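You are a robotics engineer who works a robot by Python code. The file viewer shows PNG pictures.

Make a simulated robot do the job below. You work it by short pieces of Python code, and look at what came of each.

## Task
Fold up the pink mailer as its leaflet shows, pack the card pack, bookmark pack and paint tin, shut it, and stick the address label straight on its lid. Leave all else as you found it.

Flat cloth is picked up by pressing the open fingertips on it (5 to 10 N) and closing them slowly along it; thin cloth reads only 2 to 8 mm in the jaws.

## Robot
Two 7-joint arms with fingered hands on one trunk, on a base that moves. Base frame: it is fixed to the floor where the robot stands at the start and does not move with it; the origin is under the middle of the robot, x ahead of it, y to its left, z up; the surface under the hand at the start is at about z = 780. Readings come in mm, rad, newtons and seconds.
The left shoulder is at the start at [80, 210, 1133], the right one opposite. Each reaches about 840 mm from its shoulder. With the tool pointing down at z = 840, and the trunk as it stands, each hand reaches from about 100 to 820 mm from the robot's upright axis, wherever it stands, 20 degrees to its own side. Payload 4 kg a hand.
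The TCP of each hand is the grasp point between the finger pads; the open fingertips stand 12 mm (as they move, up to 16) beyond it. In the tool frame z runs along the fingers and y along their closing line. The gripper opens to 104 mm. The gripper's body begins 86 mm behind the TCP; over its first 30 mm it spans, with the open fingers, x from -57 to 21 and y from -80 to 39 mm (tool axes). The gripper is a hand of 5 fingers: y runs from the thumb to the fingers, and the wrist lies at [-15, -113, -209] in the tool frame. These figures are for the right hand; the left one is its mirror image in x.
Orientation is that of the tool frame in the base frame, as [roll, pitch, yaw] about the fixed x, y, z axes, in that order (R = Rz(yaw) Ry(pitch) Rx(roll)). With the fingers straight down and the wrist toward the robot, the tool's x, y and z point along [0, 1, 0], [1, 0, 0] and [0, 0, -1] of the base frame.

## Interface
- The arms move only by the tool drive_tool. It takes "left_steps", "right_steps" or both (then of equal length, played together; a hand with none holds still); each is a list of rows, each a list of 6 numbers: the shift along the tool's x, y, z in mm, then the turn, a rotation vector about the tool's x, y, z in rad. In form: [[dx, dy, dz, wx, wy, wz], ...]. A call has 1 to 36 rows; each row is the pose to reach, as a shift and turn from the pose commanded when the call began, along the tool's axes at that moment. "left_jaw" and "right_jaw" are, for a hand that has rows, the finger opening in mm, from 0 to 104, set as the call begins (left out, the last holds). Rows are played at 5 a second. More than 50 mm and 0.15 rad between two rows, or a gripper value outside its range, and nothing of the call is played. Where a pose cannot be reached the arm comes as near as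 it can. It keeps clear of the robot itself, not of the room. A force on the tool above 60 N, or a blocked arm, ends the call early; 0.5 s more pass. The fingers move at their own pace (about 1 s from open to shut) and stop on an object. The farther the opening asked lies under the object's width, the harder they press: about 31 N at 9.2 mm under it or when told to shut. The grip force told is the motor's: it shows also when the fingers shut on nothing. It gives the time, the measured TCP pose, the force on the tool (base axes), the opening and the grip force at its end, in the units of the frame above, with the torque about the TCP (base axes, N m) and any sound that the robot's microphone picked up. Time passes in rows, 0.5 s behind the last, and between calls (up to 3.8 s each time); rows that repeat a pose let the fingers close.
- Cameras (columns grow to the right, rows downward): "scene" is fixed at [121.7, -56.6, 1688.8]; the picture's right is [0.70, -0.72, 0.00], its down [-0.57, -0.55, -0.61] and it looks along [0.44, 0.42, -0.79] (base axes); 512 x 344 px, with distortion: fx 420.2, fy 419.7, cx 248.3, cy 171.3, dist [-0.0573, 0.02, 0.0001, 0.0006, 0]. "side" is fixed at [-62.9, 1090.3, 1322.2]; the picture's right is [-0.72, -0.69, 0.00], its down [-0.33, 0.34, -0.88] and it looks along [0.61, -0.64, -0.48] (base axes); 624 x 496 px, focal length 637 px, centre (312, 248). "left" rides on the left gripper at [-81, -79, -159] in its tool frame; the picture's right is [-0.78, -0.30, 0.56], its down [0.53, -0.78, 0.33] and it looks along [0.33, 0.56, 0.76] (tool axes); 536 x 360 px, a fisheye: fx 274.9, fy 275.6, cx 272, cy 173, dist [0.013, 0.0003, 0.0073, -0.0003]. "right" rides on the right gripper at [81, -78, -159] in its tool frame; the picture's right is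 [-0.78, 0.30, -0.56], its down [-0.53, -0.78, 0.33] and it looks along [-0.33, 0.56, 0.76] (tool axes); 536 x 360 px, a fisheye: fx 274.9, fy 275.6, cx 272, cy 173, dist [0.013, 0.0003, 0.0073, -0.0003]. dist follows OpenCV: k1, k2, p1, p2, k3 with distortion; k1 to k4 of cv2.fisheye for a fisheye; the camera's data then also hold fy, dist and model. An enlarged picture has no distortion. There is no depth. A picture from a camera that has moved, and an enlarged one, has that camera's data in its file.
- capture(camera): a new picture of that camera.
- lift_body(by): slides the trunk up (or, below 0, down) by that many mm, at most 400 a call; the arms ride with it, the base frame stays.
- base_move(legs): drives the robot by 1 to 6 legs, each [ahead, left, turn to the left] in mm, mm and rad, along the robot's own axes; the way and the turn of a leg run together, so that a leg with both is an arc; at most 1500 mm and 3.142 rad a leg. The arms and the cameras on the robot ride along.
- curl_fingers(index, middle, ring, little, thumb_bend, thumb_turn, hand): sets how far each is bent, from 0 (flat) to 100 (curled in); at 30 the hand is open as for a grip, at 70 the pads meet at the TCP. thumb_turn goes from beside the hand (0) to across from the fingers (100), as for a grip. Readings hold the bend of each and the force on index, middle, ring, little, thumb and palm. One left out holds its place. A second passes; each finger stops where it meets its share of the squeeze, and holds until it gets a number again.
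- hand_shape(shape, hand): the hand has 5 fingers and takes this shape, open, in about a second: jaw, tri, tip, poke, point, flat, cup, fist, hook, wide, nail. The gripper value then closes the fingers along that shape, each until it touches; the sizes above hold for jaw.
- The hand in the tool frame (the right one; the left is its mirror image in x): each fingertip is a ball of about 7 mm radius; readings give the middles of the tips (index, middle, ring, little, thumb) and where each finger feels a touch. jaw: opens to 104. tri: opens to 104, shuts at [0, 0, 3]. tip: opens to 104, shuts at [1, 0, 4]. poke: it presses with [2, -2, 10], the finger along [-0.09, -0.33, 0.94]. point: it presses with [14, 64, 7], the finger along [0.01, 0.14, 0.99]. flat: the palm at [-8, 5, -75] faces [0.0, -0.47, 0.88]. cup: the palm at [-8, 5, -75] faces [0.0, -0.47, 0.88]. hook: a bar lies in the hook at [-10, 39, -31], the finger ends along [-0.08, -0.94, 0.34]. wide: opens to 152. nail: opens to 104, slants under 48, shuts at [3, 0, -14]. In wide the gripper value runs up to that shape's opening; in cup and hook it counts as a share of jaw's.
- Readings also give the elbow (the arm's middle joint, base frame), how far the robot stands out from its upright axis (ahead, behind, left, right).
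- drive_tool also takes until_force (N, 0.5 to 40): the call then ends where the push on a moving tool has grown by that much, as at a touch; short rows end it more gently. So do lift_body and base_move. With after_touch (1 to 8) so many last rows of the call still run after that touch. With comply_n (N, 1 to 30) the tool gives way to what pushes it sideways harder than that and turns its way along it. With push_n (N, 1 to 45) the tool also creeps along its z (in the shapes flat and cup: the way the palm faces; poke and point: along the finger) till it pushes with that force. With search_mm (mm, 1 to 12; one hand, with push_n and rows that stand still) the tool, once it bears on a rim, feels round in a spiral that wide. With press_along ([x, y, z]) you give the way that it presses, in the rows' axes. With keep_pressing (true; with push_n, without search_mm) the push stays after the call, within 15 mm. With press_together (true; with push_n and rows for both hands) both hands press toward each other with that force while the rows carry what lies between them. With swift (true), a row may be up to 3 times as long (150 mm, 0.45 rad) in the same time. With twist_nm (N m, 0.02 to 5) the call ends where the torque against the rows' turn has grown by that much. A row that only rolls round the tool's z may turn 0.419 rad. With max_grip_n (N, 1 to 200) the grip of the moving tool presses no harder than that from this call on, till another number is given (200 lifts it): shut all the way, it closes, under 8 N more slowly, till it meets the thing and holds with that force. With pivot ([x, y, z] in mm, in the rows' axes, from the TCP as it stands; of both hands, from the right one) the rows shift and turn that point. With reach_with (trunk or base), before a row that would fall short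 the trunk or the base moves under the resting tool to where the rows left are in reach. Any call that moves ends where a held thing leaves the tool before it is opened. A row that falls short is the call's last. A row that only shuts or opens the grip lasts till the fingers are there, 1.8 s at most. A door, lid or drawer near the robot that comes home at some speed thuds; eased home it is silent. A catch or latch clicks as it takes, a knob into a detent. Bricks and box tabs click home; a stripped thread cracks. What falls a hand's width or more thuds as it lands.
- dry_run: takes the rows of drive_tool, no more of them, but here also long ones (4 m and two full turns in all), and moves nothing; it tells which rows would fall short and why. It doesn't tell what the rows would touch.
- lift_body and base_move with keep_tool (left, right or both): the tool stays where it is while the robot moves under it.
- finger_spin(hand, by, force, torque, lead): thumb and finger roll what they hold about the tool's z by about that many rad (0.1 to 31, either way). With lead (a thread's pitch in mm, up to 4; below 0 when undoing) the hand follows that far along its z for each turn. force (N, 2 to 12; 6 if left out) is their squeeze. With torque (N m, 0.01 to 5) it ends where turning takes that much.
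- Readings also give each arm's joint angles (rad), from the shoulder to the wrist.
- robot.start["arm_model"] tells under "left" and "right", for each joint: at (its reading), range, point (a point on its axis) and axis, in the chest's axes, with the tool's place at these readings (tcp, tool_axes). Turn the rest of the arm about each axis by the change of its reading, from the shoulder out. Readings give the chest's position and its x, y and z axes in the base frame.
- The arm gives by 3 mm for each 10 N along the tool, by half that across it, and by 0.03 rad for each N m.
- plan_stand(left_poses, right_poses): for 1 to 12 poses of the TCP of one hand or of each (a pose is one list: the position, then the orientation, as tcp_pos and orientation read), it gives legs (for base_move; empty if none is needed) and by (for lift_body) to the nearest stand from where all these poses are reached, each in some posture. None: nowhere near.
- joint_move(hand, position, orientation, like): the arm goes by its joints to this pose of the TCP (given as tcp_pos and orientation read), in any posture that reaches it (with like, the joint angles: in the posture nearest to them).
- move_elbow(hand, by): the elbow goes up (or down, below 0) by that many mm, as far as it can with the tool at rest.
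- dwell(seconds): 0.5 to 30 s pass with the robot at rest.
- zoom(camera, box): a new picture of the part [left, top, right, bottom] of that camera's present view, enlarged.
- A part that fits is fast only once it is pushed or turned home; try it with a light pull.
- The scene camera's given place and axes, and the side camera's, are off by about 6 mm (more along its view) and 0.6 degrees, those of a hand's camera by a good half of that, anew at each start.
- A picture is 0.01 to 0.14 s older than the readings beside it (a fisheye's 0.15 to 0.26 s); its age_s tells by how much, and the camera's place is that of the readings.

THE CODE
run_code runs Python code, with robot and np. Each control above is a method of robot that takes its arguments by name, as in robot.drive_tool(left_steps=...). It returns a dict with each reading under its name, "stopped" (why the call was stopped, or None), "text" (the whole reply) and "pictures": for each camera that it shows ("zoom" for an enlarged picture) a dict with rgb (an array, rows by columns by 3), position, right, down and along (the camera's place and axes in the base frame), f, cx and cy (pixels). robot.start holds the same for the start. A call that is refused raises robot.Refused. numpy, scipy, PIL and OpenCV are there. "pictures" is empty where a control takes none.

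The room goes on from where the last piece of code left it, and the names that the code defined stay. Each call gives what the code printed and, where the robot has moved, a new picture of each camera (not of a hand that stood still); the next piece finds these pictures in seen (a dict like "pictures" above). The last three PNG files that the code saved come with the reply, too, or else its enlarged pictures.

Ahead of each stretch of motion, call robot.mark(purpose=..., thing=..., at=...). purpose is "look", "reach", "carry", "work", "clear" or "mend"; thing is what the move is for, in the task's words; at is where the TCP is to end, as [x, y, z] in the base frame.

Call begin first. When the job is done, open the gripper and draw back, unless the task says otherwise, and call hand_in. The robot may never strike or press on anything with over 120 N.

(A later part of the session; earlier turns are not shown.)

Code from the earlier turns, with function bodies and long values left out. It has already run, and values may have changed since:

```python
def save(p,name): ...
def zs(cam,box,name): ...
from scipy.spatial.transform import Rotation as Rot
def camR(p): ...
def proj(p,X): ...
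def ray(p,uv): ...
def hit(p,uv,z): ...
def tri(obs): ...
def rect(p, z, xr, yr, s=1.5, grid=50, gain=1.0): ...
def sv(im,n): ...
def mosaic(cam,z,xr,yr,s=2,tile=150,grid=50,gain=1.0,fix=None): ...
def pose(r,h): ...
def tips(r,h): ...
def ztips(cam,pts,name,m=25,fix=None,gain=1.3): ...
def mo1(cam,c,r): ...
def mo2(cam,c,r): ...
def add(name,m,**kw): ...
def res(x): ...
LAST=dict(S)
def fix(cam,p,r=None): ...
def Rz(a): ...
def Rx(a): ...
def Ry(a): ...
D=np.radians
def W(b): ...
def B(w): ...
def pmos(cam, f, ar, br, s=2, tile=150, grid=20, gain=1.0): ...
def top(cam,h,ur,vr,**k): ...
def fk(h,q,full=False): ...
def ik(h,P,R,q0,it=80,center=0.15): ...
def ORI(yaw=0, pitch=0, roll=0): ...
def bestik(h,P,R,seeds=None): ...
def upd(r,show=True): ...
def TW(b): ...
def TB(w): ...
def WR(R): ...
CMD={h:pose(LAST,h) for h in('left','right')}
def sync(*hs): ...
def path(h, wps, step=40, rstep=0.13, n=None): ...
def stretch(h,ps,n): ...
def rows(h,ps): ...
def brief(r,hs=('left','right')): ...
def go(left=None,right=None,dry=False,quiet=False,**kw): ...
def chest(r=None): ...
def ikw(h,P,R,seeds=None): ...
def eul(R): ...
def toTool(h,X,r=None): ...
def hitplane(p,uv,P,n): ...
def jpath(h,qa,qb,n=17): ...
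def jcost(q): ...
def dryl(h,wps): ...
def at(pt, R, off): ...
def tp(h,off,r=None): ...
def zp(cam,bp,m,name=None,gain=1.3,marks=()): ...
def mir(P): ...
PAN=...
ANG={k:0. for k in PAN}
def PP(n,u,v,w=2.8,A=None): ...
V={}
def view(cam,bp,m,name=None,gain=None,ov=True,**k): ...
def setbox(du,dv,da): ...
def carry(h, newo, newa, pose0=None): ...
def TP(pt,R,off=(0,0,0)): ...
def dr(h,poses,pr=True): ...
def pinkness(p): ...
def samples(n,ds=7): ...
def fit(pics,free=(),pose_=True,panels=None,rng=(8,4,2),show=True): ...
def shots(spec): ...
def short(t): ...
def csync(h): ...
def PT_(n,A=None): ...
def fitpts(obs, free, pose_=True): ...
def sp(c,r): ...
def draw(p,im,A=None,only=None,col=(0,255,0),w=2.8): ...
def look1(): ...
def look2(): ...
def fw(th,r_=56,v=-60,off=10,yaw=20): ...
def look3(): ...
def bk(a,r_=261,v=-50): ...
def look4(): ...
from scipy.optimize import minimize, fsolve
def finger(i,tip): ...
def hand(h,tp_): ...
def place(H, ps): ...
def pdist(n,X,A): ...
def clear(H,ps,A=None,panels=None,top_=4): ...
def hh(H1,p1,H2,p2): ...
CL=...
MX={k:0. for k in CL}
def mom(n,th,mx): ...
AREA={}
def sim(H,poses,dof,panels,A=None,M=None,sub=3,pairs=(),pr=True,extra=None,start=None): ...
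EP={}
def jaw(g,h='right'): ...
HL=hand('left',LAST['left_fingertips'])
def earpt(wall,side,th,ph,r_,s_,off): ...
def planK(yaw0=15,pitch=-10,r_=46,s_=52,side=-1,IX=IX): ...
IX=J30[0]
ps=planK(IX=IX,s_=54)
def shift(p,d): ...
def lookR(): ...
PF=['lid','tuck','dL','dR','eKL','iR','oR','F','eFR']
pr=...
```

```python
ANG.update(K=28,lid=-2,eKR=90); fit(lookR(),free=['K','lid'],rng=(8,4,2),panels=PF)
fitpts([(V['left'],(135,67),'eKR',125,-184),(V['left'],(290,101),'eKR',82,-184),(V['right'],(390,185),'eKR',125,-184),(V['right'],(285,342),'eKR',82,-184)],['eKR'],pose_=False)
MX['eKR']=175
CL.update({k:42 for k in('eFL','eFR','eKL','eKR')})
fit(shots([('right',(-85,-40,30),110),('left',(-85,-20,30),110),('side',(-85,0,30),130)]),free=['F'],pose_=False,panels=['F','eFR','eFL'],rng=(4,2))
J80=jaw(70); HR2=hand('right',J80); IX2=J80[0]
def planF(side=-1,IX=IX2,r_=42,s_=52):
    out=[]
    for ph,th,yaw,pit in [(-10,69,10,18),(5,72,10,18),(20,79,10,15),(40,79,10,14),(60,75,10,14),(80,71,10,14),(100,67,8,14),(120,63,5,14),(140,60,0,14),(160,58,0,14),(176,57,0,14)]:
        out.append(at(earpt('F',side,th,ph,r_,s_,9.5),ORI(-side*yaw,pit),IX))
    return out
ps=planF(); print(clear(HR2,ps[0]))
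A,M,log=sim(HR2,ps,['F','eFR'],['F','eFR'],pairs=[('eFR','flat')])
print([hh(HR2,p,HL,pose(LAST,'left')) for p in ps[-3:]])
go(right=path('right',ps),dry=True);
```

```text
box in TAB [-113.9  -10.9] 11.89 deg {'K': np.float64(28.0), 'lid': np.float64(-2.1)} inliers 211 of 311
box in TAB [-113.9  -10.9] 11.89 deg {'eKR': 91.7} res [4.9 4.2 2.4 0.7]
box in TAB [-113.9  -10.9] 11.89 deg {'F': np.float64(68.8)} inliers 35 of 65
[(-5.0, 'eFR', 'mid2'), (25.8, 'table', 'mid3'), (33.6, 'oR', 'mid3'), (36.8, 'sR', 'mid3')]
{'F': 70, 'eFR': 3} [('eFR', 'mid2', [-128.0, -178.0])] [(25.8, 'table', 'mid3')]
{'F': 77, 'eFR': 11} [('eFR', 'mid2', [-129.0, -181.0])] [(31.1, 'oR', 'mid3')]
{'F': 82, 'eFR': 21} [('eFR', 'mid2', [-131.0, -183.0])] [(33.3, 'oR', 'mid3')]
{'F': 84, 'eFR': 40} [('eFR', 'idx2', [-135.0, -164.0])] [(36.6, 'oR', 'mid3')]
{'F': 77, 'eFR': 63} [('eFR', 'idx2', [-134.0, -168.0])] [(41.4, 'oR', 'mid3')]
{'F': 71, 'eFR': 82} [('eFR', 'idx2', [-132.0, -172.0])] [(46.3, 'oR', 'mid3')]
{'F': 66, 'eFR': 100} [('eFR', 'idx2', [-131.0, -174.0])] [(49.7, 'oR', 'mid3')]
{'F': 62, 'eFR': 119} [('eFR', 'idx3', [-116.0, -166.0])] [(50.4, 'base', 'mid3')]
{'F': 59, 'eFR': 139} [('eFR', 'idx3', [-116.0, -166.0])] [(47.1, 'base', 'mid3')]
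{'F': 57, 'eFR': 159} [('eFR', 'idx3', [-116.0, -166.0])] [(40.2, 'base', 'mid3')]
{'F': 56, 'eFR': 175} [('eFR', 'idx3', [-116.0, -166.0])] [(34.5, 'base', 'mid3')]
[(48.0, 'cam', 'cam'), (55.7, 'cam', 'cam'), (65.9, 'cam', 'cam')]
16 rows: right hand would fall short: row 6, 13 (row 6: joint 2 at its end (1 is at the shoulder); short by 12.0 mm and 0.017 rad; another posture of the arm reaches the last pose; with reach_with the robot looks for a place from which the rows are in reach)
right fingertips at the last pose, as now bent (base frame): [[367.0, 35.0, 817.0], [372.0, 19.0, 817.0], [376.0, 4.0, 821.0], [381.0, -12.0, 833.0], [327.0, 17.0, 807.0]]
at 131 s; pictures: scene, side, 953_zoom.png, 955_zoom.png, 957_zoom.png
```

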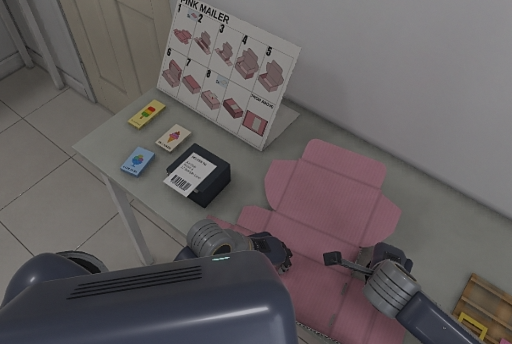

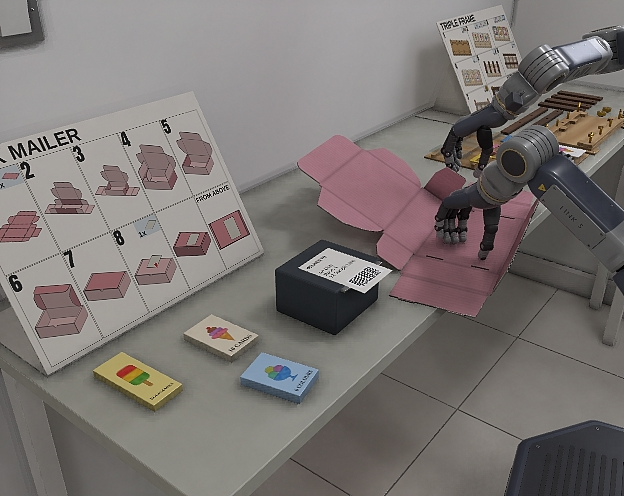

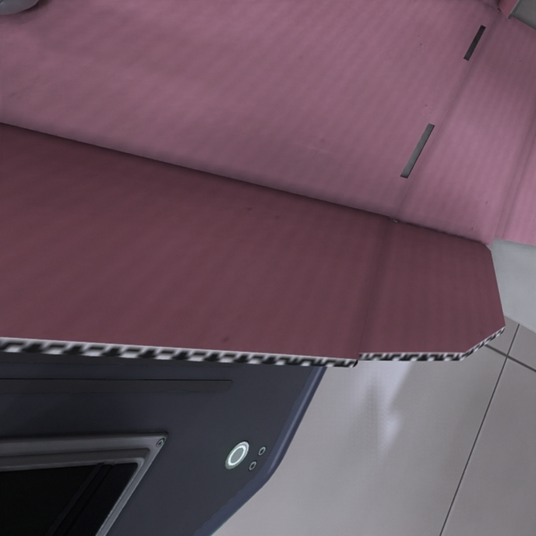

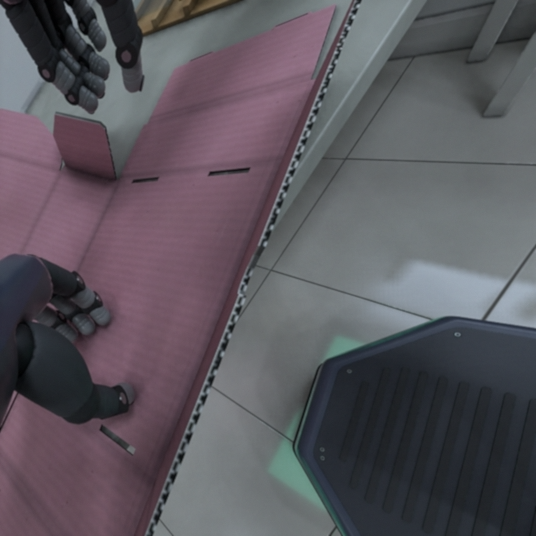

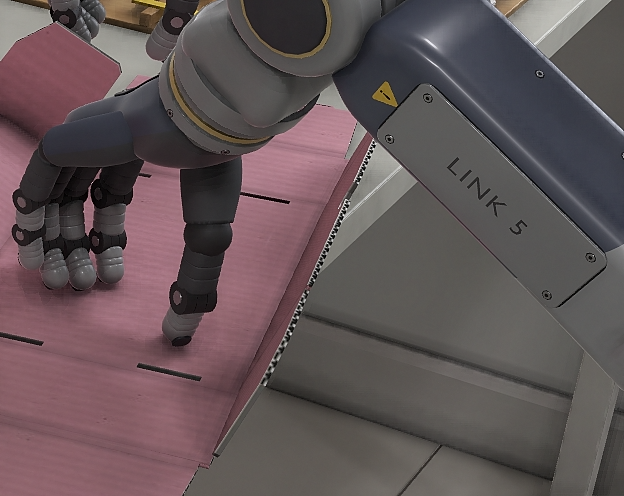

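```python
J70=jaw(70); HR2=hand('right',J70); TB2=J70[4]
def planF(side=-1,off=TB2,r_=45,s_=53):
    out=[]
    for ph,th,yaw,pit in [(-12,69,45,5),(5,72,45,5),(20,78,48,5),(40,78,55,5),(60,75,60,5),(80,71,60,5),(100,67,60,5),(120,64,55,5),(140,62,50,5),(160,60,45,5),(174,59,45,5)]:
        out.append(at(earpt('F',side,th,ph,r_,s_,10.5),ORI(-side*yaw,pit),off))
    return out
ps=planF(); print(clear(HR2,ps[0]))
A,M,log=sim(HR2,ps,['F','eFR'],['F','eFR'],pairs=[('eFR','flat')])
print([hh(HR2,p,HL,pose(LAST,'left')) for p in ps[-5:]])
pa=path('right',[(W((20,-150,95)),WR(ORI(15,0))),shift(ps[0],(0,0,55)),ps[0]],step=28)
print([clear(HR2,p,top_=1)[0] for p in pa])
keep=CMD['right']; CMD['right']=pa[-1]; pb=path('right',ps[1:],step=14); CMD['right']=keep
go(right=pa+pb,dry=True);
```

```text
[(7.3, 'eFR', 'th3'), (24.0, 'F', 'idx3'), (31.6, 'base', 'mid3'), (32.0, 'oR', 'mid3')]
{'F': 68, 'eFR': 0} [] [(31.6, 'base', 'mid3')]
{'F': 73, 'eFR': 5} [('eFR', 'th3', [-132.0, -170.0])] [(33.4, 'table', 'th3')]
{'F': 82, 'eFR': 17} [('eFR', 'th3', [-120.0, -166.0])] [(33.0, 'eKR', 'ring2')]
{'F': 80, 'eFR': 39} [('eFR', 'th3', [-120.0, -166.0])] [(18.5, 'eKR', 'lit3')]
{'F': 76, 'eFR': 60} [('eFR', 'th3', [-120.0, -166.0])] [(16.5, 'eKR', 'lit3')]
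{'F': 71, 'eFR': 80} [('eFR', 'th3', [-119.0, -167.0])] [(27.0, 'eKR', 'lit3')]
{'F': 66, 'eFR': 100} [('eFR', 'th3', [-119.0, -168.0])] [(44.2, 'eKR', 'lit3')]
{'F': 62, 'eFR': 119} [('eFR', 'th3', [-118.0, -168.0])] [(52.5, 'base', 'th3')]
{'F': 59, 'eFR': 138} [('eFR', 'th3', [-117.0, -168.0])] [(49.1, 'base', 'th3')]
{'F': 57, 'eFR': 157} [('eFR', 'th3', [-118.0, -168.0])] [(42.6, 'base', 'th3')]
{'F': 56, 'eFR': 171} [('eFR', 'th3', [-119.0, -168.0])] [(37.4, 'base', 'th3')]
[(50.9, 'idx2', 'idx1'), (36.3, 'idx2', 'idx1'), (25.6, 'idx2', 'idx1'), (21.6, 'idx1', 'palm'), (20.3, 'mid1', 'palm')]
[(17.0, 'eKR', 'idx3'), (15.4, 'eKR', 'idx3'), (18.3, 'eKR', 'idx3'), (22.9, 'eKR', 'idx3'), (34.6, 'eKR', 'mid3'), (27.4, 'eFR', 'th3'), (21.2, 'eFR', 'th3'), (24.0, 'eFR', 'th3'), (3.6, 'eFR', 'th3'), (7.3, 'eFR', 'th3')]
29 rows: every row is in reach
right fingertips at the last pose, as now bent (base frame): [[412.0, 102.0, 831.0], [427.0, 94.0, 831.0], [441.0, 87.0, 835.0], [456.0, 81.0, 847.0], [397.0, 60.0, 828.0]]
at 131 s; pictures: scene, side
```

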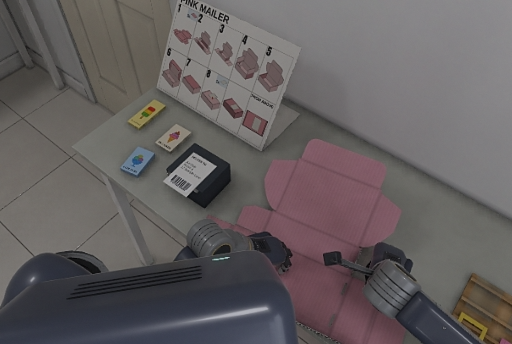

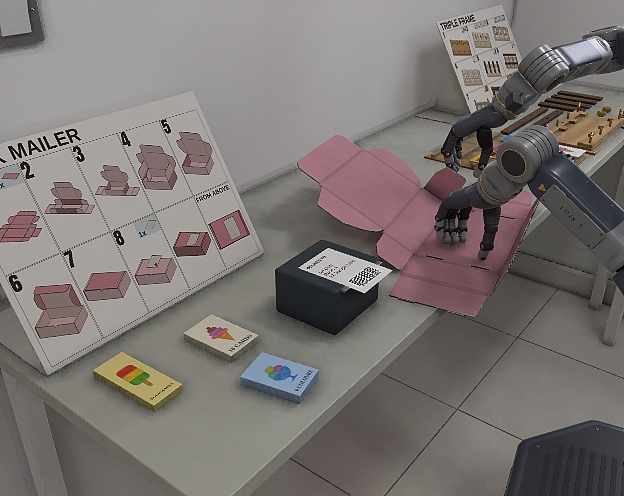

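```python
pa=path('right',[(W((20,-155,97)),WR(ORI(15,0))),shift(ps[0],(-9,0,52)),shift(ps[0],(-5,0,20)),ps[0]],step=28)
robot.mark(purpose='reach',thing='right front ear of the pink mailer',at=pa[-1][0].round().tolist())
r=go(right=pa,right_jaw=70); print(r['right_fingertips'],clear(hand('right',r['right_fingertips']),pose(r,'right')))
robot.mark(purpose='work',thing='right front ear of the pink mailer (fold in)',at=ps[-1][0].round().tolist())
r=go(right=path('right',ps[1:],step=14))
ANG.update(F=57,eFR=170)
fit(shots([('right',(-85,0,30),110),('left',(-85,20,30),110),('side',(-85,100,30),110)]),free=['F'],pose_=False,panels=['F','eFL'],rng=(8,4,2))
view('left',(-85,-80,35),60,'z1.png'); view('right',(-85,-70,35),55,'z2.png');
```

```text
right tcp [ -82.1 -132.9   42.6] cmd err [-1.7  0.4  0.1] rot err 0.007 F [-1.   0.2  0.4] gap 69.3 ff [0.1, 0.1, 0.1, 0.1, 0.0, 0.0]
   tips [[-57.1, -98.6, 42.9], [-44.5, -110.7, 42.2], [-33.2, -121.7, 46.7], [-20.9, -132.2, 59.4], [-112.6, -163.1, 35.6]]
  > right joints allow a turn about the tool's z of: [1.396, -0.349]
[[6.5, 41.8, 3.5], [-10.9, 42.1, 4.3], [-26.7, 42.7, 0.0], [-42.9, 45.1, -12.5], [0.3, -43.4, 3.0]] [(9.4, 'eFR', 'th3'), (22.1, 'F', 'idx3'), (31.6, 'base', 'mid3'), (32.1, 'oR', 'mid3')]
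right tcp [-53.9 -30.7  55.2] cmd err [0.  1.3 0.3] rot err 0.005 F [ 0.9 -0.6  0.5] gap 70.1 ff [0.0, 0.1, 0.0, 0.0, 0.9, 0.0]
   tips [[-28.8, 3.6, 55.5], [-16.2, -8.5, 54.8], [-4.9, -19.5, 59.2], [7.4, -30.1, 71.9], [-83.2, -60.0, 48.1]]
  > right joints allow a turn about the tool's z of: [0.873, -0.524]
box in TAB [-113.9  -10.9] 11.89 deg {'F': np.float64(57.9)} inliers 40 of 122
at 138 s; pictures: scene, right, side, z1.png, z2.png
```

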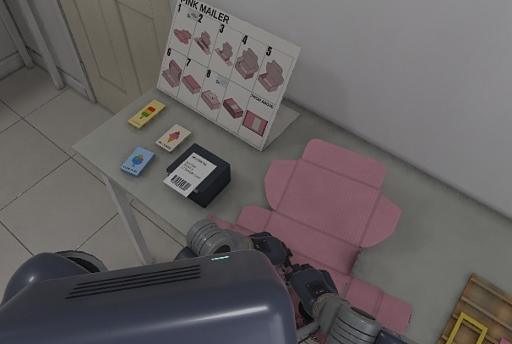

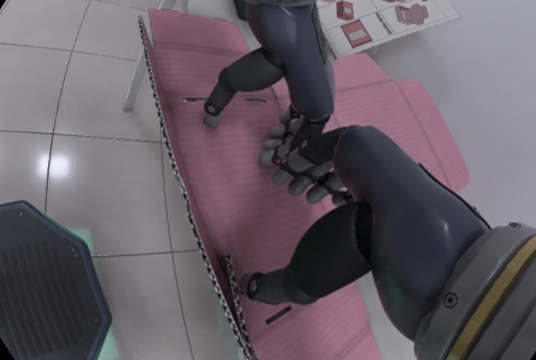

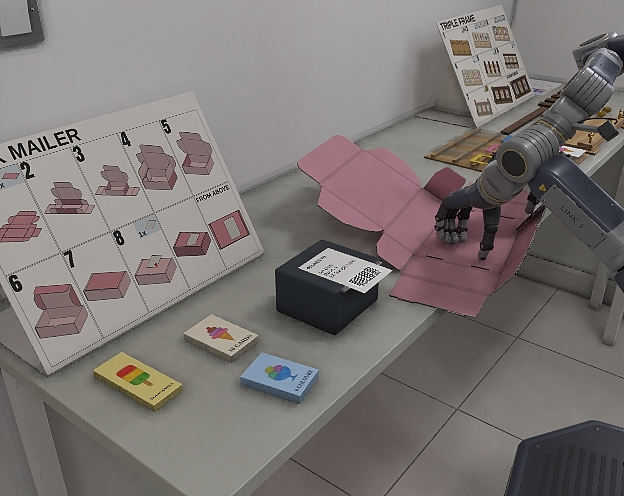

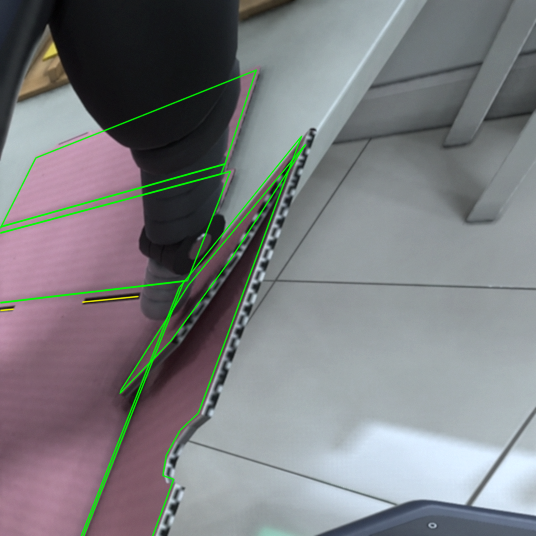

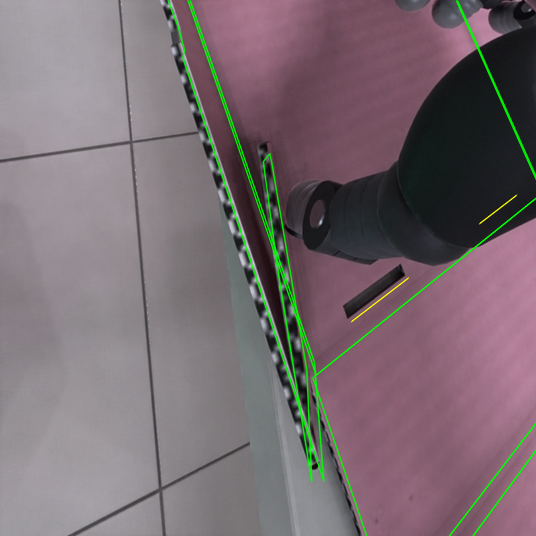

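```python
TB2=np.array(LAST['right_fingertips'][4])
pr=[at(earpt('F',-1,th,ph,45,53,10.5),ORI(yaw,5),TB2) for ph,th,yaw in [(176,57,45),(160,59,45),(140,60,47),(120,60,50),(100,60,52),(82,60,52)]]
r=go(right=path('right',pr,step=20))
ANG.update(F=60,eFR=89); MX['eFR']=172
fit(shots([('right',(-85,0,30),110),('left',(-85,20,30),110),('side',(-85,100,30),110)]),free=['F'],pose_=False,panels=['F','eFL'],rng=(8,4,2))
view('left',(-65,-110,45),60,'z1.png'); view('right',(-65,-110,45),55,'z2.png');
```

```text
right tcp [-28.5 -97.4  73.6] cmd err [-1.3  1.4  0.8] rot err 0.006 F [ 0.2  0.3 -1.2] gap 71.5 ff [0.1, 0.1, 0.0, 0.0, 0.0, 0.0]
   tips [[-7.7, -60.4, 73.8], [6.2, -70.9, 73.1], [18.7, -80.5, 77.5], [32.2, -89.5, 90.3], [-55.4, -131.9, 66.6]]
  > right joints allow a turn about the tool's z of: [1.222, -0.175]
box in TAB [-113.9  -10.9] 11.89 deg {'F': np.float64(55.9)} inliers 80 of 123
at 140 s; pictures: scene, right, side, z1.png, z2.png
```

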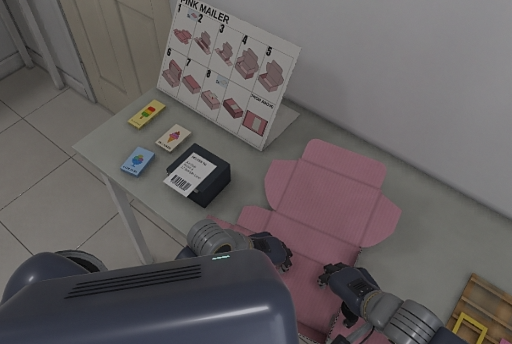

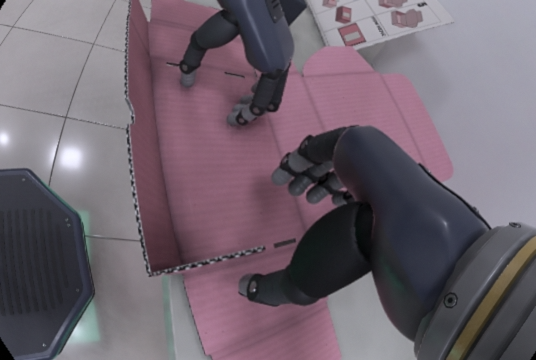

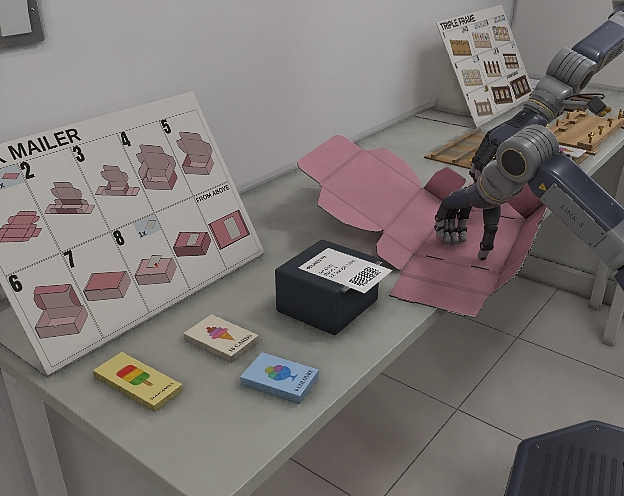

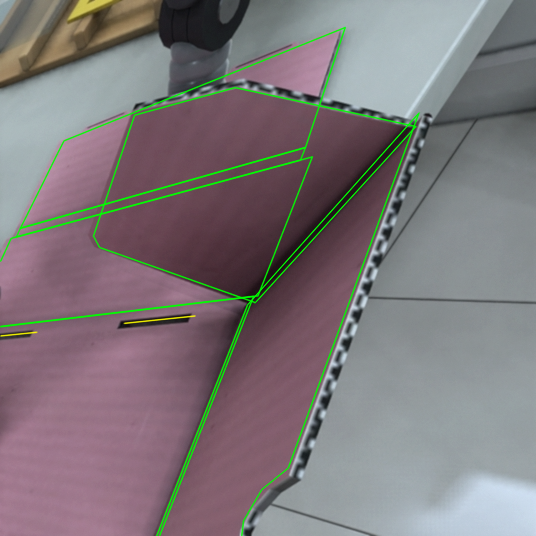

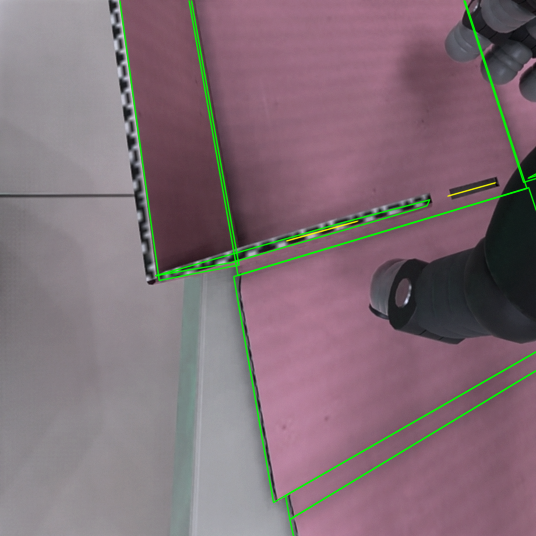

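```python
def obst(H,ps):
    X=TB(ps[0]+H[0][:,:3]@ps[1].T); rad=H[0][:,3]; out=[]
    a=D(1.7)
    for nm,c,hw in [('disp',(-37,337,37.5),(56,60,37.5)),('label',(-70,336.5,76),(58,38.5,0.5)),('tray',(30,-560,12),(175,245,12)),('leaflet',(250,520,150),(105,245,150))]:
        Y=(X-c)@Rz(a if nm in('disp','label') else 0); d=np.linalg.norm(np.maximum(abs(Y)-hw,0),axis=1)-rad; i=d.argmin(); out.append((round(float(d[i]),1),nm,str(H[1][i])))
    return min(out)
_mom=mom
def sim(H,poses,dof,panels,A=None,M=None,sub=3,pairs=(),pr=True,extra=None,start=None,hold=None):
    A=dict(A or ANG); M=dict(M or MX); prev=start or poses[0]; log=[]
    for ps in poses:
        rv=Rot.from_matrix(prev[1].T@ps[1]).as_rotvec(); ns=max(sub,int(np.linalg.norm(ps[0]-prev[0])/3),int(np.linalg.norm(rv)*40))
        for t in np.arange(1,ns+1)/ns:
            X,rad=place(H,(prev[0]+(ps[0]-prev[0])*t,prev[1]@Rot.from_rotvec(rv*t).as_matrix()))
            near={n:np.where(pdist(n,X,A)[0]-rad<16)[0] for n in panels}
            x0=np.array([A[n] for n in dof])
            def E(x):
                Aa=dict(A); e=0
                for n,v,v0 in zip(dof,x,x0):
                    Aa[n]=v; e+=(mom(n,v0,M[n])+4*mom(n,(v+v0)/2,M[n])+mom(n,v,M[n]))/6*D(v-v0)+0.002*(v-v0)**2+0.09*CL[n]*D(np.hypot(v-v0,0.05))
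                for n in panels:
                    R,tt=PT_(n,Aa); e+=AREA[n][0]*(R@np.r_[AREA[n][1],1.4]+tt)[2]
                    if len(near[n]): e+=4*(np.minimum(pdist(n,X[near[n]],Aa)[0]-rad[near[n]],0)**2).sum()
                for a,b in pairs:
                    R,tt=PT_(a,Aa); Y=EP[a]@R.T+tt
                    e+=4*(np.minimum((Y[:,2]-2.8) if b=='flat' else pdist(b,Y,Aa)[0]-1.2,0)**2).sum()
                return e
            s=minimize(E,x0,method='L-BFGS-B',bounds=[(v-7,v+7) for v in x0],options={'maxiter':30,'eps':1e-3})
            for n,v in zip(dof,s.x): A[n]=v; M[n]=max(M[n],v)
        prev=ps; c=[]
        for n in panels:
            d,Y=pdist(n,X,A); d=d-rad; i=d.argmin()
            if d[i]<1: c.append((n,str(H[1][i]),Y[i,:2].round().tolist()))
        log.append(dict(A))
        if pr: print({n:round(A[n]) for n in dof},c,clear(H,ps,A,[n for n in PAN if n not in panels],1),obst(H,ps))
    return A,M,log
J30L=jaw(30,'left'); HL1=hand('left',J30L); IXL=J30L[0]
psK=[at(earpt('K',1,th,ph,r_,52,9.5),ORI(-yaw,pit),IXL) for ph,th,r_,yaw,pit in [(-5,28,55,15,-12),(3,36,50,15,-12),(12,46,46,15,-10),(25,52,44,15,-10),(42,52,44,12,-10),(60,49,43,10,-8),(80,45,42,6,-5),(100,42,42,3,-2),(120,39,42,0,0),(140,36,42,0,0),(158,34,42,0,0),(172,31,42,0,0),(175,29,42,0,0)]]
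print(clear(HL1,psK[0]))
A,M,log=sim(HL1,psK,['K','eKL'],['K','eKL','lid','dL','tuck','dR'],pairs=[('eKL','flat')])
J50=jaw(50); HR3=hand('right',J50); RH=(W((-8,-52,17)),WR(ORI(40,-0.5)))
print(clear(HR3,RH),[hh(HR3,RH,HL1,p) for p in psK[-3:]])
pa=path('left',[(pose(LAST,'left')[0]+[0,0,10],pose(LAST,'left')[1]),(W((30,130,70)),WR(ORI(-25,-5))),shift(psK[0],(0,28,50)),shift(psK[0],(0,28,2)),psK[0]],step=22)
print([(clear(HL1,p,top_=1)[0],obst(HL1,p)[0]) for p in pa])
```

```text
[(1.7, 'eKL', 'idx3'), (6.6, 'dL', 'idx1'), (6.7, 'table', 'mid3'), (16.5, 'oL', 'th3')]
{'K': 33, 'eKL': 0} [] [(6.7, 'table', 'mid3')] (44.1, 'disp', 'lit3')
{'K': 38, 'eKL': 3} [('eKL', 'idx3', [137.0, 162.0])] [(17.1, 'table', 'mid3')] (44.6, 'disp', 'lit3')
{'K': 48, 'eKL': 11} [('eKL', 'idx2', [142.0, 161.0])] [(27.4, 'table', 'mid3')] (46.6, 'disp', 'lit3')
{'K': 55, 'eKL': 24} [('eKL', 'idx2', [140.0, 160.0])] [(36.1, 'table', 'mid3')] (50.8, 'disp', 'lit3')
{'K': 55, 'eKL': 41} [('eKL', 'idx2', [141.0, 160.0])] [(42.7, 'oL', 'mid3')] (58.5, 'disp', 'lit3')
{'K': 55, 'eKL': 59} [('eKL', 'idx2', [138.0, 159.0])] [(49.3, 'oL', 'mid3')] (70.2, 'disp', 'lit3')
{'K': 54, 'eKL': 80} [('eKL', 'idx2', [141.0, 157.0])] [(55.1, 'oL', 'mid3')] (86.6, 'disp', 'lit3')
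{'K': 44, 'eKL': 101} [('eKL', 'idx2', [135.0, 167.0])] [(57.8, 'oL', 'mid3')] (104.3, 'disp', 'lit3')
{'K': 40, 'eKL': 120} [('eKL', 'idx3', [118.0, 165.0])] [(55.3, 'base', 'th3')] (120.6, 'disp', 'lit2')
{'K': 37, 'eKL': 140} [('eKL', 'idx3', [118.0, 165.0])] [(47.8, 'base', 'th3')] (133.8, 'disp', 'lit2')
{'K': 36, 'eKL': 159} [('eKL', 'idx3', [117.0, 165.0])] [(37.1, 'base', 'th3')] (142.3, 'disp', 'lit2')
{'K': 35, 'eKL': 175} [('eKL', 'idx3', [117.0, 165.0])] [(26.1, 'base', 'th3')] (145.6, 'disp', 'lit2')
{'K': 34, 'eKL': 179} [('K', 'mid3', [117.0, 80.0]), ('eKL', 'idx3', [118.0, 165.0])] [(22.8, 'base', 'th3')] (145.7, 'disp', 'lit1')
[(2.1, 'base', 'mid3'), (4.9, 'table', 'mid3'), (22.2, 'eFR', 'th1'), (31.6, 'K', 'ring3')] [(41.9, 'flange', 'cam'), (34.6, 'flange', 'cam'), (33.0, 'flange', 'cam')]
[((11.1, 'base', 'th3'), 183.9), ((19.8, 'base', 'mid3'), 172.6), ((28.2, 'base', 'mid3'), 159.7), ((36.6, 'base', 'mid3'), 142.7), ((45.1, 'base', 'mid3'), 125.8), ((53.5, 'oL', 'mid3'), 109.0), ((47.7, 'eKL', 'ring3'), 90.5), ((40.4, 'eKL', 'ring3'), 72.0), ((33.4, 'eKL', 'mid3'), 53.6), ((29.6, 'eKL', 'idx3'), 35.3), ((32.9, 'eKL', 'idx3'), 17.1), ((18.7, 'eKL', 'idx3'), 16.6), ((7.8, 'eKL', 'idx3'), 16.6), ((7.1, 'eKL', 'idx3'), 16.6), ((3.7, 'eKL', 'idx3'), 30.4), ((1.7, 'eKL', 'idx3'), 44.1)]
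at 140 s; pictures: none, as the robot has not moved
```

```python
csync('left'); csync('right')
pm=pose(LAST,'left')
pa=path('left',[(pm[0]+[0,0,10],pm[1]),(W((30,130,70)),WR(ORI(-25,-5))),shift(psK[0],(0,28,45)),shift(psK[0],(0,28,3))],step=24)
p,R=CMD['right']
pr=path('right',[(p+[0,0,32],R),(W((-8,-52,100)),RH[1]),shift(RH,(0,0,1))],step=20)
print([clear(HR3,p,top_=1)[0] for p in pr])
go(left=pa,right=pr,dry=True)
robot.mark(purpose='reach',thing='left back ear of the pink mailer',at=psK[0][0].round().tolist())
r=go(left=pa,right=pr,left_jaw=30,right_jaw=50)
robot.mark(purpose='work',thing='base panel of the pink mailer (hold down)',at=RH[0].round().tolist())
r=go(right=[CMD['right']]*4,push_n=20)
def lookL(): return shots([('side',(180,0,60),170),('right',(40,40,20),130),('scene',(150,0,50),170),('left',(110,100,20),90)])
PFL=['lid','tuck','dL','dR','iR','oR','iL','oL','eKL']
fit(lookL(),free=['K','lid'],rng=(5,3,2),panels=PFL)
view('left',(120,160,20),55,'z1.png'); print(clear(hand('left',LAST['left_fingertips']),pose(LAST,'left')))
```

```text
left cmd - measured [-1.9  0.9 -7.5] [ 0.43 -0.25  0.02]
right cmd - measured [ 0.3  0.1 -0.6] [ 0.11  0.06 -0.14]
[(-2.3, 'eFR', 'th3'), (9.1, 'eFR', 'th3'), (8.4, 'eFR', 'th3'), (19.8, 'eFR', 'th3'), (35.3, 'eFR', 'th3'), (29.1, 'eFR', 'th3'), (24.5, 'eFR', 'th2'), (23.5, 'eFR', 'th2'), (19.5, 'base', 'mid3'), (3.1, 'base', 'mid3')]
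12 rows: every row is in reach
left fingertips at the last pose, as now bent (base frame): [[527.0, 349.0, 794.0], [526.0, 366.0, 794.0], [527.0, 382.0, 796.0], [530.0, 398.0, 809.0], [463.0, 352.0, 808.0]]
right fingertips at the last pose, as now bent (base frame): [[476.0, 112.0, 792.0], [490.0, 103.0, 792.0], [504.0, 95.0, 796.0], [519.0, 88.0, 809.0], [435.0, 36.0, 794.0]]
left tcp [111.6 203.2  26.6] cmd err [ 0.5 -0.7  0.6] rot err 0.005 F [ 0.5 -0.1 -0.2] gap 29.4 ff [0.0, 0.0, 0.0, 0.0, 0.0, 0.0]
   tips [[130.2, 190.3, 17.4], [134.6, 207.8, 17.9], [140.6, 223.7, 20.9], [147.8, 237.5, 33.7], [88.7, 209.2, 28.3]]
right tcp [ -8.2 -50.3  18.6] cmd err [-0.2  1.7  0.6] rot err 0.005 F [0.5 0.7 0.1] gap 50.0 ff [0.0, 0.1, 0.0, 0.1, 0.1, 0.1]
   tips [[12.5, -24.6, 14.1], [23.7, -37.2, 14.2], [34.3, -49.8, 18.9], [46.2, -61.0, 30.8], [-33.2, -71.7, 15.8]]
  > left joints allow a turn about the tool's z of: [2.094, -1.222]
  > right joints allow a turn about the tool's z of: [2.094, -0.524]
right tcp [ -5.7 -51.5  15.9] cmd err [ 2.3  0.5 -2.1] rot err 0.010 F [ 0.4 -1.4 19.9] gap 49.4 ff [9.0, 4.1, 0.0, 0.0, 7.0, 0.1]
   tips [[13.6, -27.7, 11.8], [25.3, -39.3, 12.5], [36.7, -51.0, 16.5], [48.6, -62.3, 28.3], [-30.8, -72.8, 12.8]]
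  > right joints allow a turn about the tool's z of: [1.222, -0.524]
box in TAB [-114.4  -10.4] 11.77 deg {'K': np.float64(29.1), 'lid': np.float64(-3.5)} inliers 212 of 287
[(6.1, 'eKL', 'idx3'), (9.7, 'table', 'idx3'), (21.6, 'iL', 'th3'), (25.3, 'sL', 'th3')]
at 144 s; pictures: scene, right, left, side, z1.png
```

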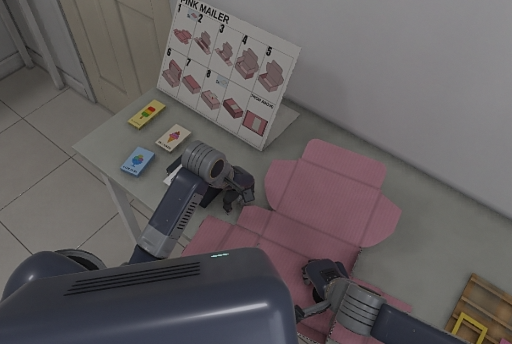

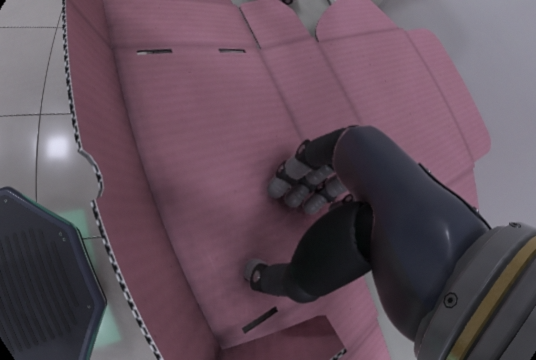

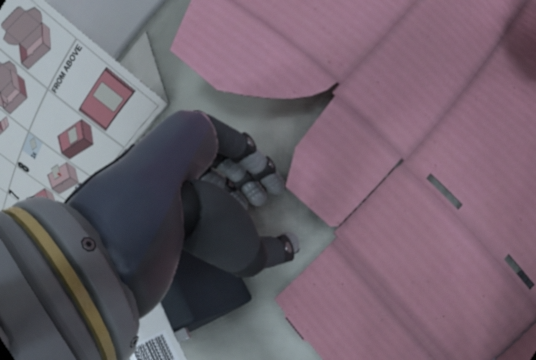

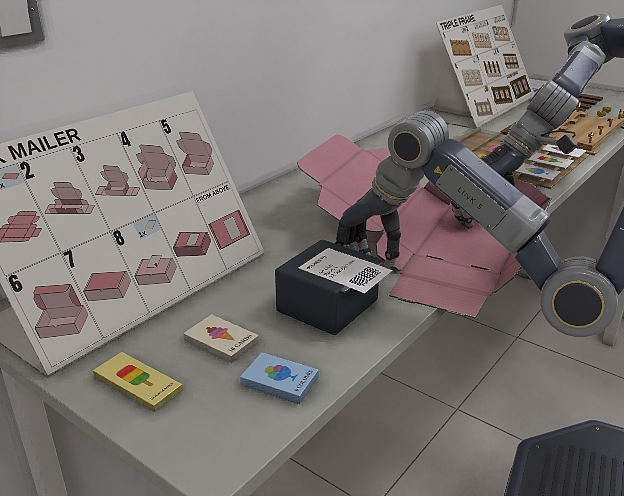

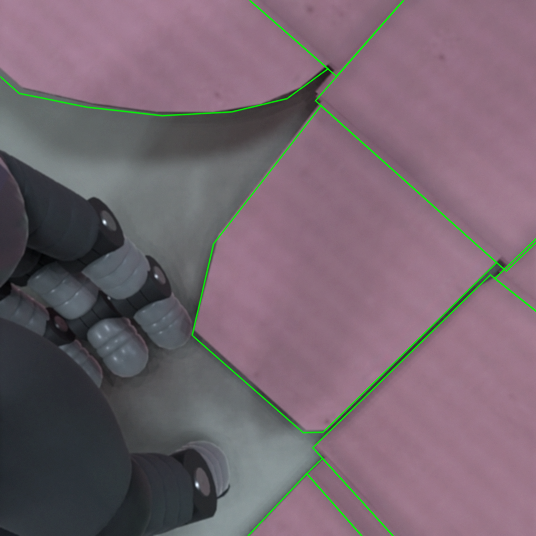

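```python
IXL=np.array(LAST['left_fingertips'][0])
def planKL(L): return [at(earpt('K',1,th,ph,r_,52,9.5),ORI(-yaw,pit),IXL) for ph,th,r_,yaw,pit in L]
psK=planKL([(-5,28,54,15,-12),(3,36,49,15,-12),(12,46,45,15,-10),(25,52,43,15,-10),(42,52,43,12,-10),(60,49,42,10,-8),(80,45,42,6,-5),(100,42,42,3,-2),(120,39,42,0,0)])
robot.mark(purpose='work',thing='left back ear of the pink mailer (fold in)',at=psK[-1][0].round().tolist())
pl=path('left',psK,step=14); go(left=pl,dry=True)
r=go(left=pl)
ANG.update(K=41,eKL=120,lid=-2)
PFL=['lid','tuck','dL','dR','iR','oR','iL','oL']
fit(lookL(),free=['K','lid'],rng=(10,5,3,2),panels=PFL)
view('left',(85,95,40),55,'z1.png'); view('right',(85,95,40),60,'z2.png');
```

```text
18 rows: every row is in reach
left fingertips at the last pose, as now bent (base frame): [[493.0, 241.0, 845.0], [488.0, 258.0, 845.0], [484.0, 273.0, 848.0], [480.0, 289.0, 861.0], [448.0, 234.0, 846.0]]
left tcp [ 52.7 104.8  71. ] cmd err [-0.3  1.4 -0.1] rot err 0.008 F [-0.   1.3  1. ] gap 29.3 ff [0.6, 0.0, 0.0, 0.1, 0.1, 0.0]
   tips [[74.7, 97.8, 65.3], [75.1, 115.2, 66.7], [76.2, 132.1, 69.9], [77.0, 147.3, 83.1], [29.2, 104.8, 67.8]]
  > left joints allow a turn about the tool's z of: [4.014, -0.698]
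box in TAB [-114.3   -9.6] 11.60 deg {'K': np.float64(39.8), 'lid': np.float64(-0.8)} inliers 167 of 238
at 149 s; pictures: scene, left, side, z1.png, z2.png
```

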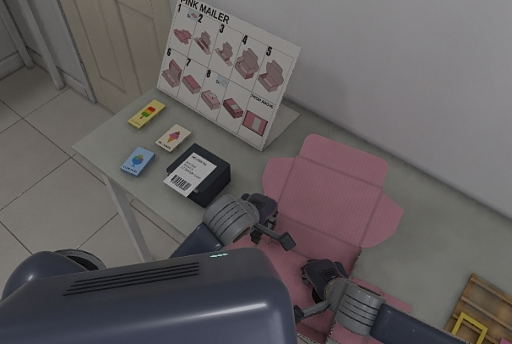

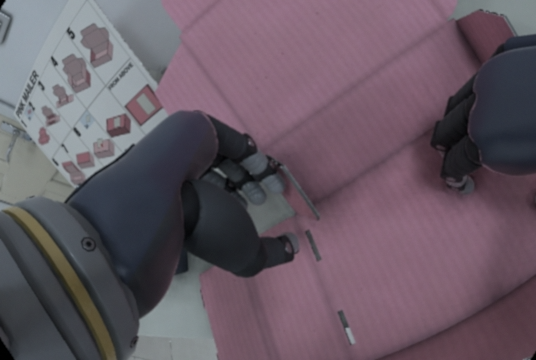

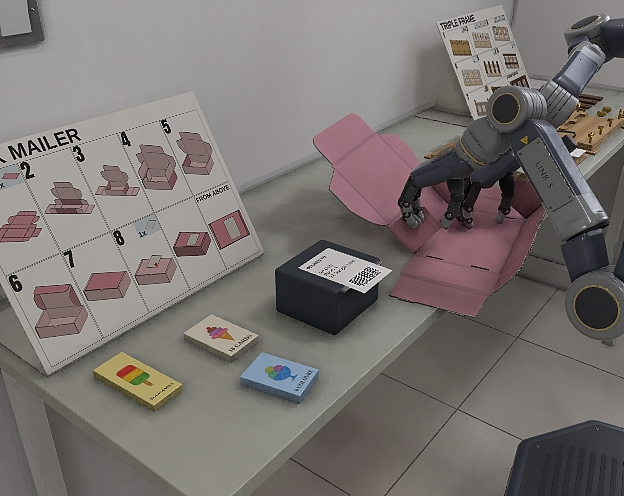

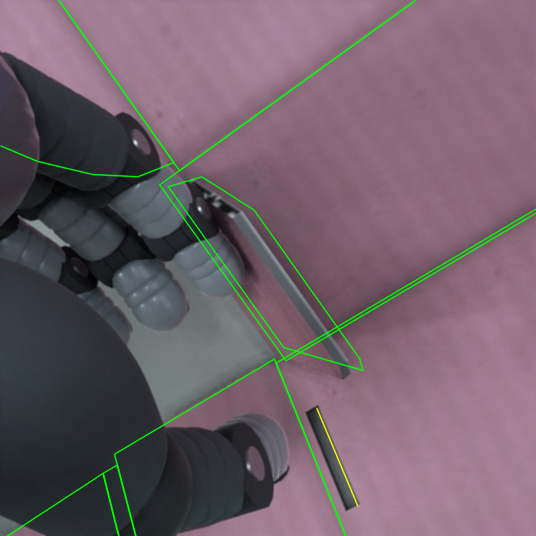

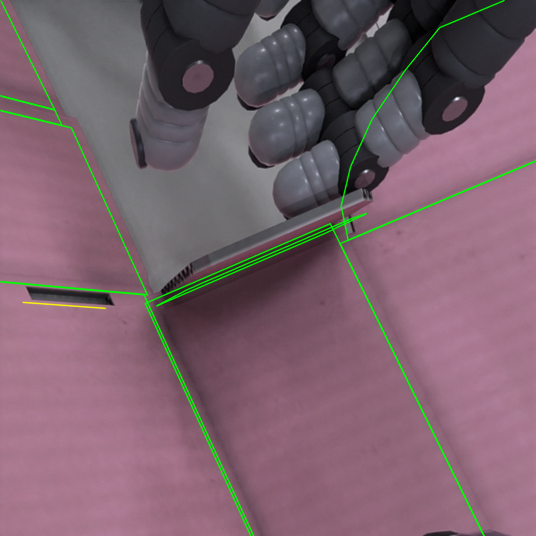

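```python
pl=path('left',planKL([(132,37,42,0,0),(144,37,42,0,0),(156,36,42,0,0),(167,35,42,0,0),(176,33,42,0,0),(177,31,42,0,0),(177,31,42,0,0)]),step=14)
r=go(left=pl)
ANG.update(K=27,eKL=172,lid=-2); fit(lookL(),free=['K'],rng=(10,5,3,2),panels=PFL); view('right',(100,80,30),55,'z1.png')
pl=path('left',planKL([(165,32,42,0,0),(145,32,43,0,0),(125,32,44,0,0),(105,32,45,0,0),(85,32,46,0,0),(72,32,46,0,0)]),step=20)
r=go(left=pl,quiet=True); MX['eKL']=173
ANG.update(K=29,eKL=90); fit(lookL(),free=['K'],rng=(10,5,3,2),panels=PFL); view('right',(85,110,40),55,'z2.png'); view('left',(85,110,40),55,'z3.png')
J70L=jaw(70,'left'); HL2=hand('left',J70L); TL2=J70L[4]
def planFL(L): return [at(earpt('F',1,th,ph,45,53,10.5),ORI(-yaw,5),TL2) for ph,th,yaw in L]
psF=planFL([(-11,56,45),(5,62,45),(20,73,48),(40,75,55),(60,73,60),(80,70,60),(100,67,60),(120,64,55),(140,62,50),(160,60,45),(174,58,45),(176,56,45)])
print(clear(HL2,psF[0]))
A,M,log=sim(HL2,psF,['F','eFL'],['F','eFL'],pairs=[('eFL','flat')])
HRn=hand('right',LAST['right_fingertips']); print([hh(HL2,p,HRn,pose(LAST,'right')) for p in psF[-5:]])
pa=path('left',[(W((20,160,95)),WR(ORI(-15,0))),shift(psF[0],(-14,0,55)),shift(psF[0],(-10,0,20)),psF[0]],step=28)
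print([clear(HL2,p,top_=1)[0] for p in pa])
keep=CMD['left']; CMD['left']=pa[-1]; pb=path('left',psF[1:],step=15); CMD['left']=keep
go(left=pa+pb,dry=True);
```

```text
left tcp [81.4 70.  37.5] cmd err [-0.   0.2 -0.6] rot err 0.005 F [-0.8  0.6  1.2] gap 29.3 ff [1.4, 0.1, 0.0, 0.0, 0.0, 0.1]
   tips [[102.4, 64.1, 33.5], [103.7, 80.4, 33.2], [104.8, 97.3, 36.4], [105.5, 112.5, 49.6], [57.9, 69.8, 34.3]]
  > left joints allow a turn about the tool's z of: [3.84, -0.873]
box in TAB [-114.7   -8.2] 11.24 deg {'K': np.float64(25.5)} inliers 167 of 255
box in TAB [-117.3   -5.1] 10.55 deg {'K': np.float64(29.2)} inliers 162 of 281
[(2.3, 'eFL', 'th2'), (20.4, 'F', 'idx3'), (23.1, 'base', 'mid3'), (23.6, 'oL', 'mid3')]
{'F': 60, 'eFL': 0} [] [(23.1, 'base', 'mid3')] (163.2, 'label', 'palm')
{'F': 66, 'eFL': 5} [('eFL', 'th3', [-135.0, 171.0])] [(34.2, 'base', 'mid3')] (151.0, 'disp', 'lit3')
{'F': 77, 'eFL': 17} [('eFL', 'th3', [-133.0, 170.0])] [(35.2, 'oL', 'th3')] (145.3, 'disp', 'lit3')
{'F': 77, 'eFL': 38} [('eFL', 'th3', [-120.0, 166.0])] [(19.8, 'eKL', 'lit3')] (148.8, 'disp', 'palm')
{'F': 77, 'eFL': 58} [('eFL', 'th3', [-122.0, 164.0])] [(18.6, 'eKL', 'lit3')] (150.5, 'label', 'flange')
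{'F': 77, 'eFL': 78} [('eFL', 'th3', [-125.0, 161.0])] [(29.0, 'eKL', 'lit3')] (160.7, 'label', 'flange')
{'F': 73, 'eFL': 101} [('eFL', 'th3', [-125.0, 162.0])] [(45.9, 'eKL', 'lit3')] (173.5, 'disp', 'flange')
{'F': 68, 'eFL': 122} [('eFL', 'th3', [-123.0, 164.0])] [(52.5, 'base', 'th3')] (189.7, 'disp', 'flange')
{'F': 64, 'eFL': 141} [('eFL', 'th3', [-121.0, 165.0])] [(49.1, 'base', 'th3')] (205.9, 'disp', 'flange')
{'F': 62, 'eFL': 161} [('eFL', 'th3', [-120.0, 166.0])] [(42.6, 'base', 'th3')] (220.0, 'disp', 'palm')
{'F': 61, 'eFL': 176} [('eFL', 'th3', [-120.0, 166.0])] [(37.4, 'base', 'th3')] (227.9, 'disp', 'palm')
{'F': 61, 'eFL': 180} [('F', 'th3', [-121.0, 62.0]), ('eFL', 'th3', [-121.0, 166.0])] [(36.8, 'base', 'th3')] (229.4, 'disp', 'palm')
[(33.4, 'idx2', 'idx1'), (23.6, 'idx2', 'idx1'), (20.0, 'idx1', 'palm'), (18.1, 'mid1', 'palm'), (19.1, 'mid1', 'palm')]
[(16.0, 'eKL', 'idx3'), (18.2, 'eKL', 'idx3'), (24.6, 'eKL', 'idx3'), (26.1, 'eKL', 'idx3'), (39.2, 'eKL', 'mid3'), (29.3, 'eFL', 'th3'), (21.0, 'eFL', 'th3'), (26.1, 'eFL', 'th3'), (12.2, 'eFL', 'th3'), (7.7, 'eFL', 'th3'), (2.3, 'eFL', 'th2')]
31 rows: every row is in reach
left fingertips at the last pose, as now bent (base frame): [[399.0, 129.0, 829.0], [407.0, 144.0, 829.0], [416.0, 158.0, 833.0], [423.0, 172.0, 846.0], [363.0, 156.0, 827.0]]
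at 152 s; pictures: scene, left, side, z1.png, z2.png, z3.png
```

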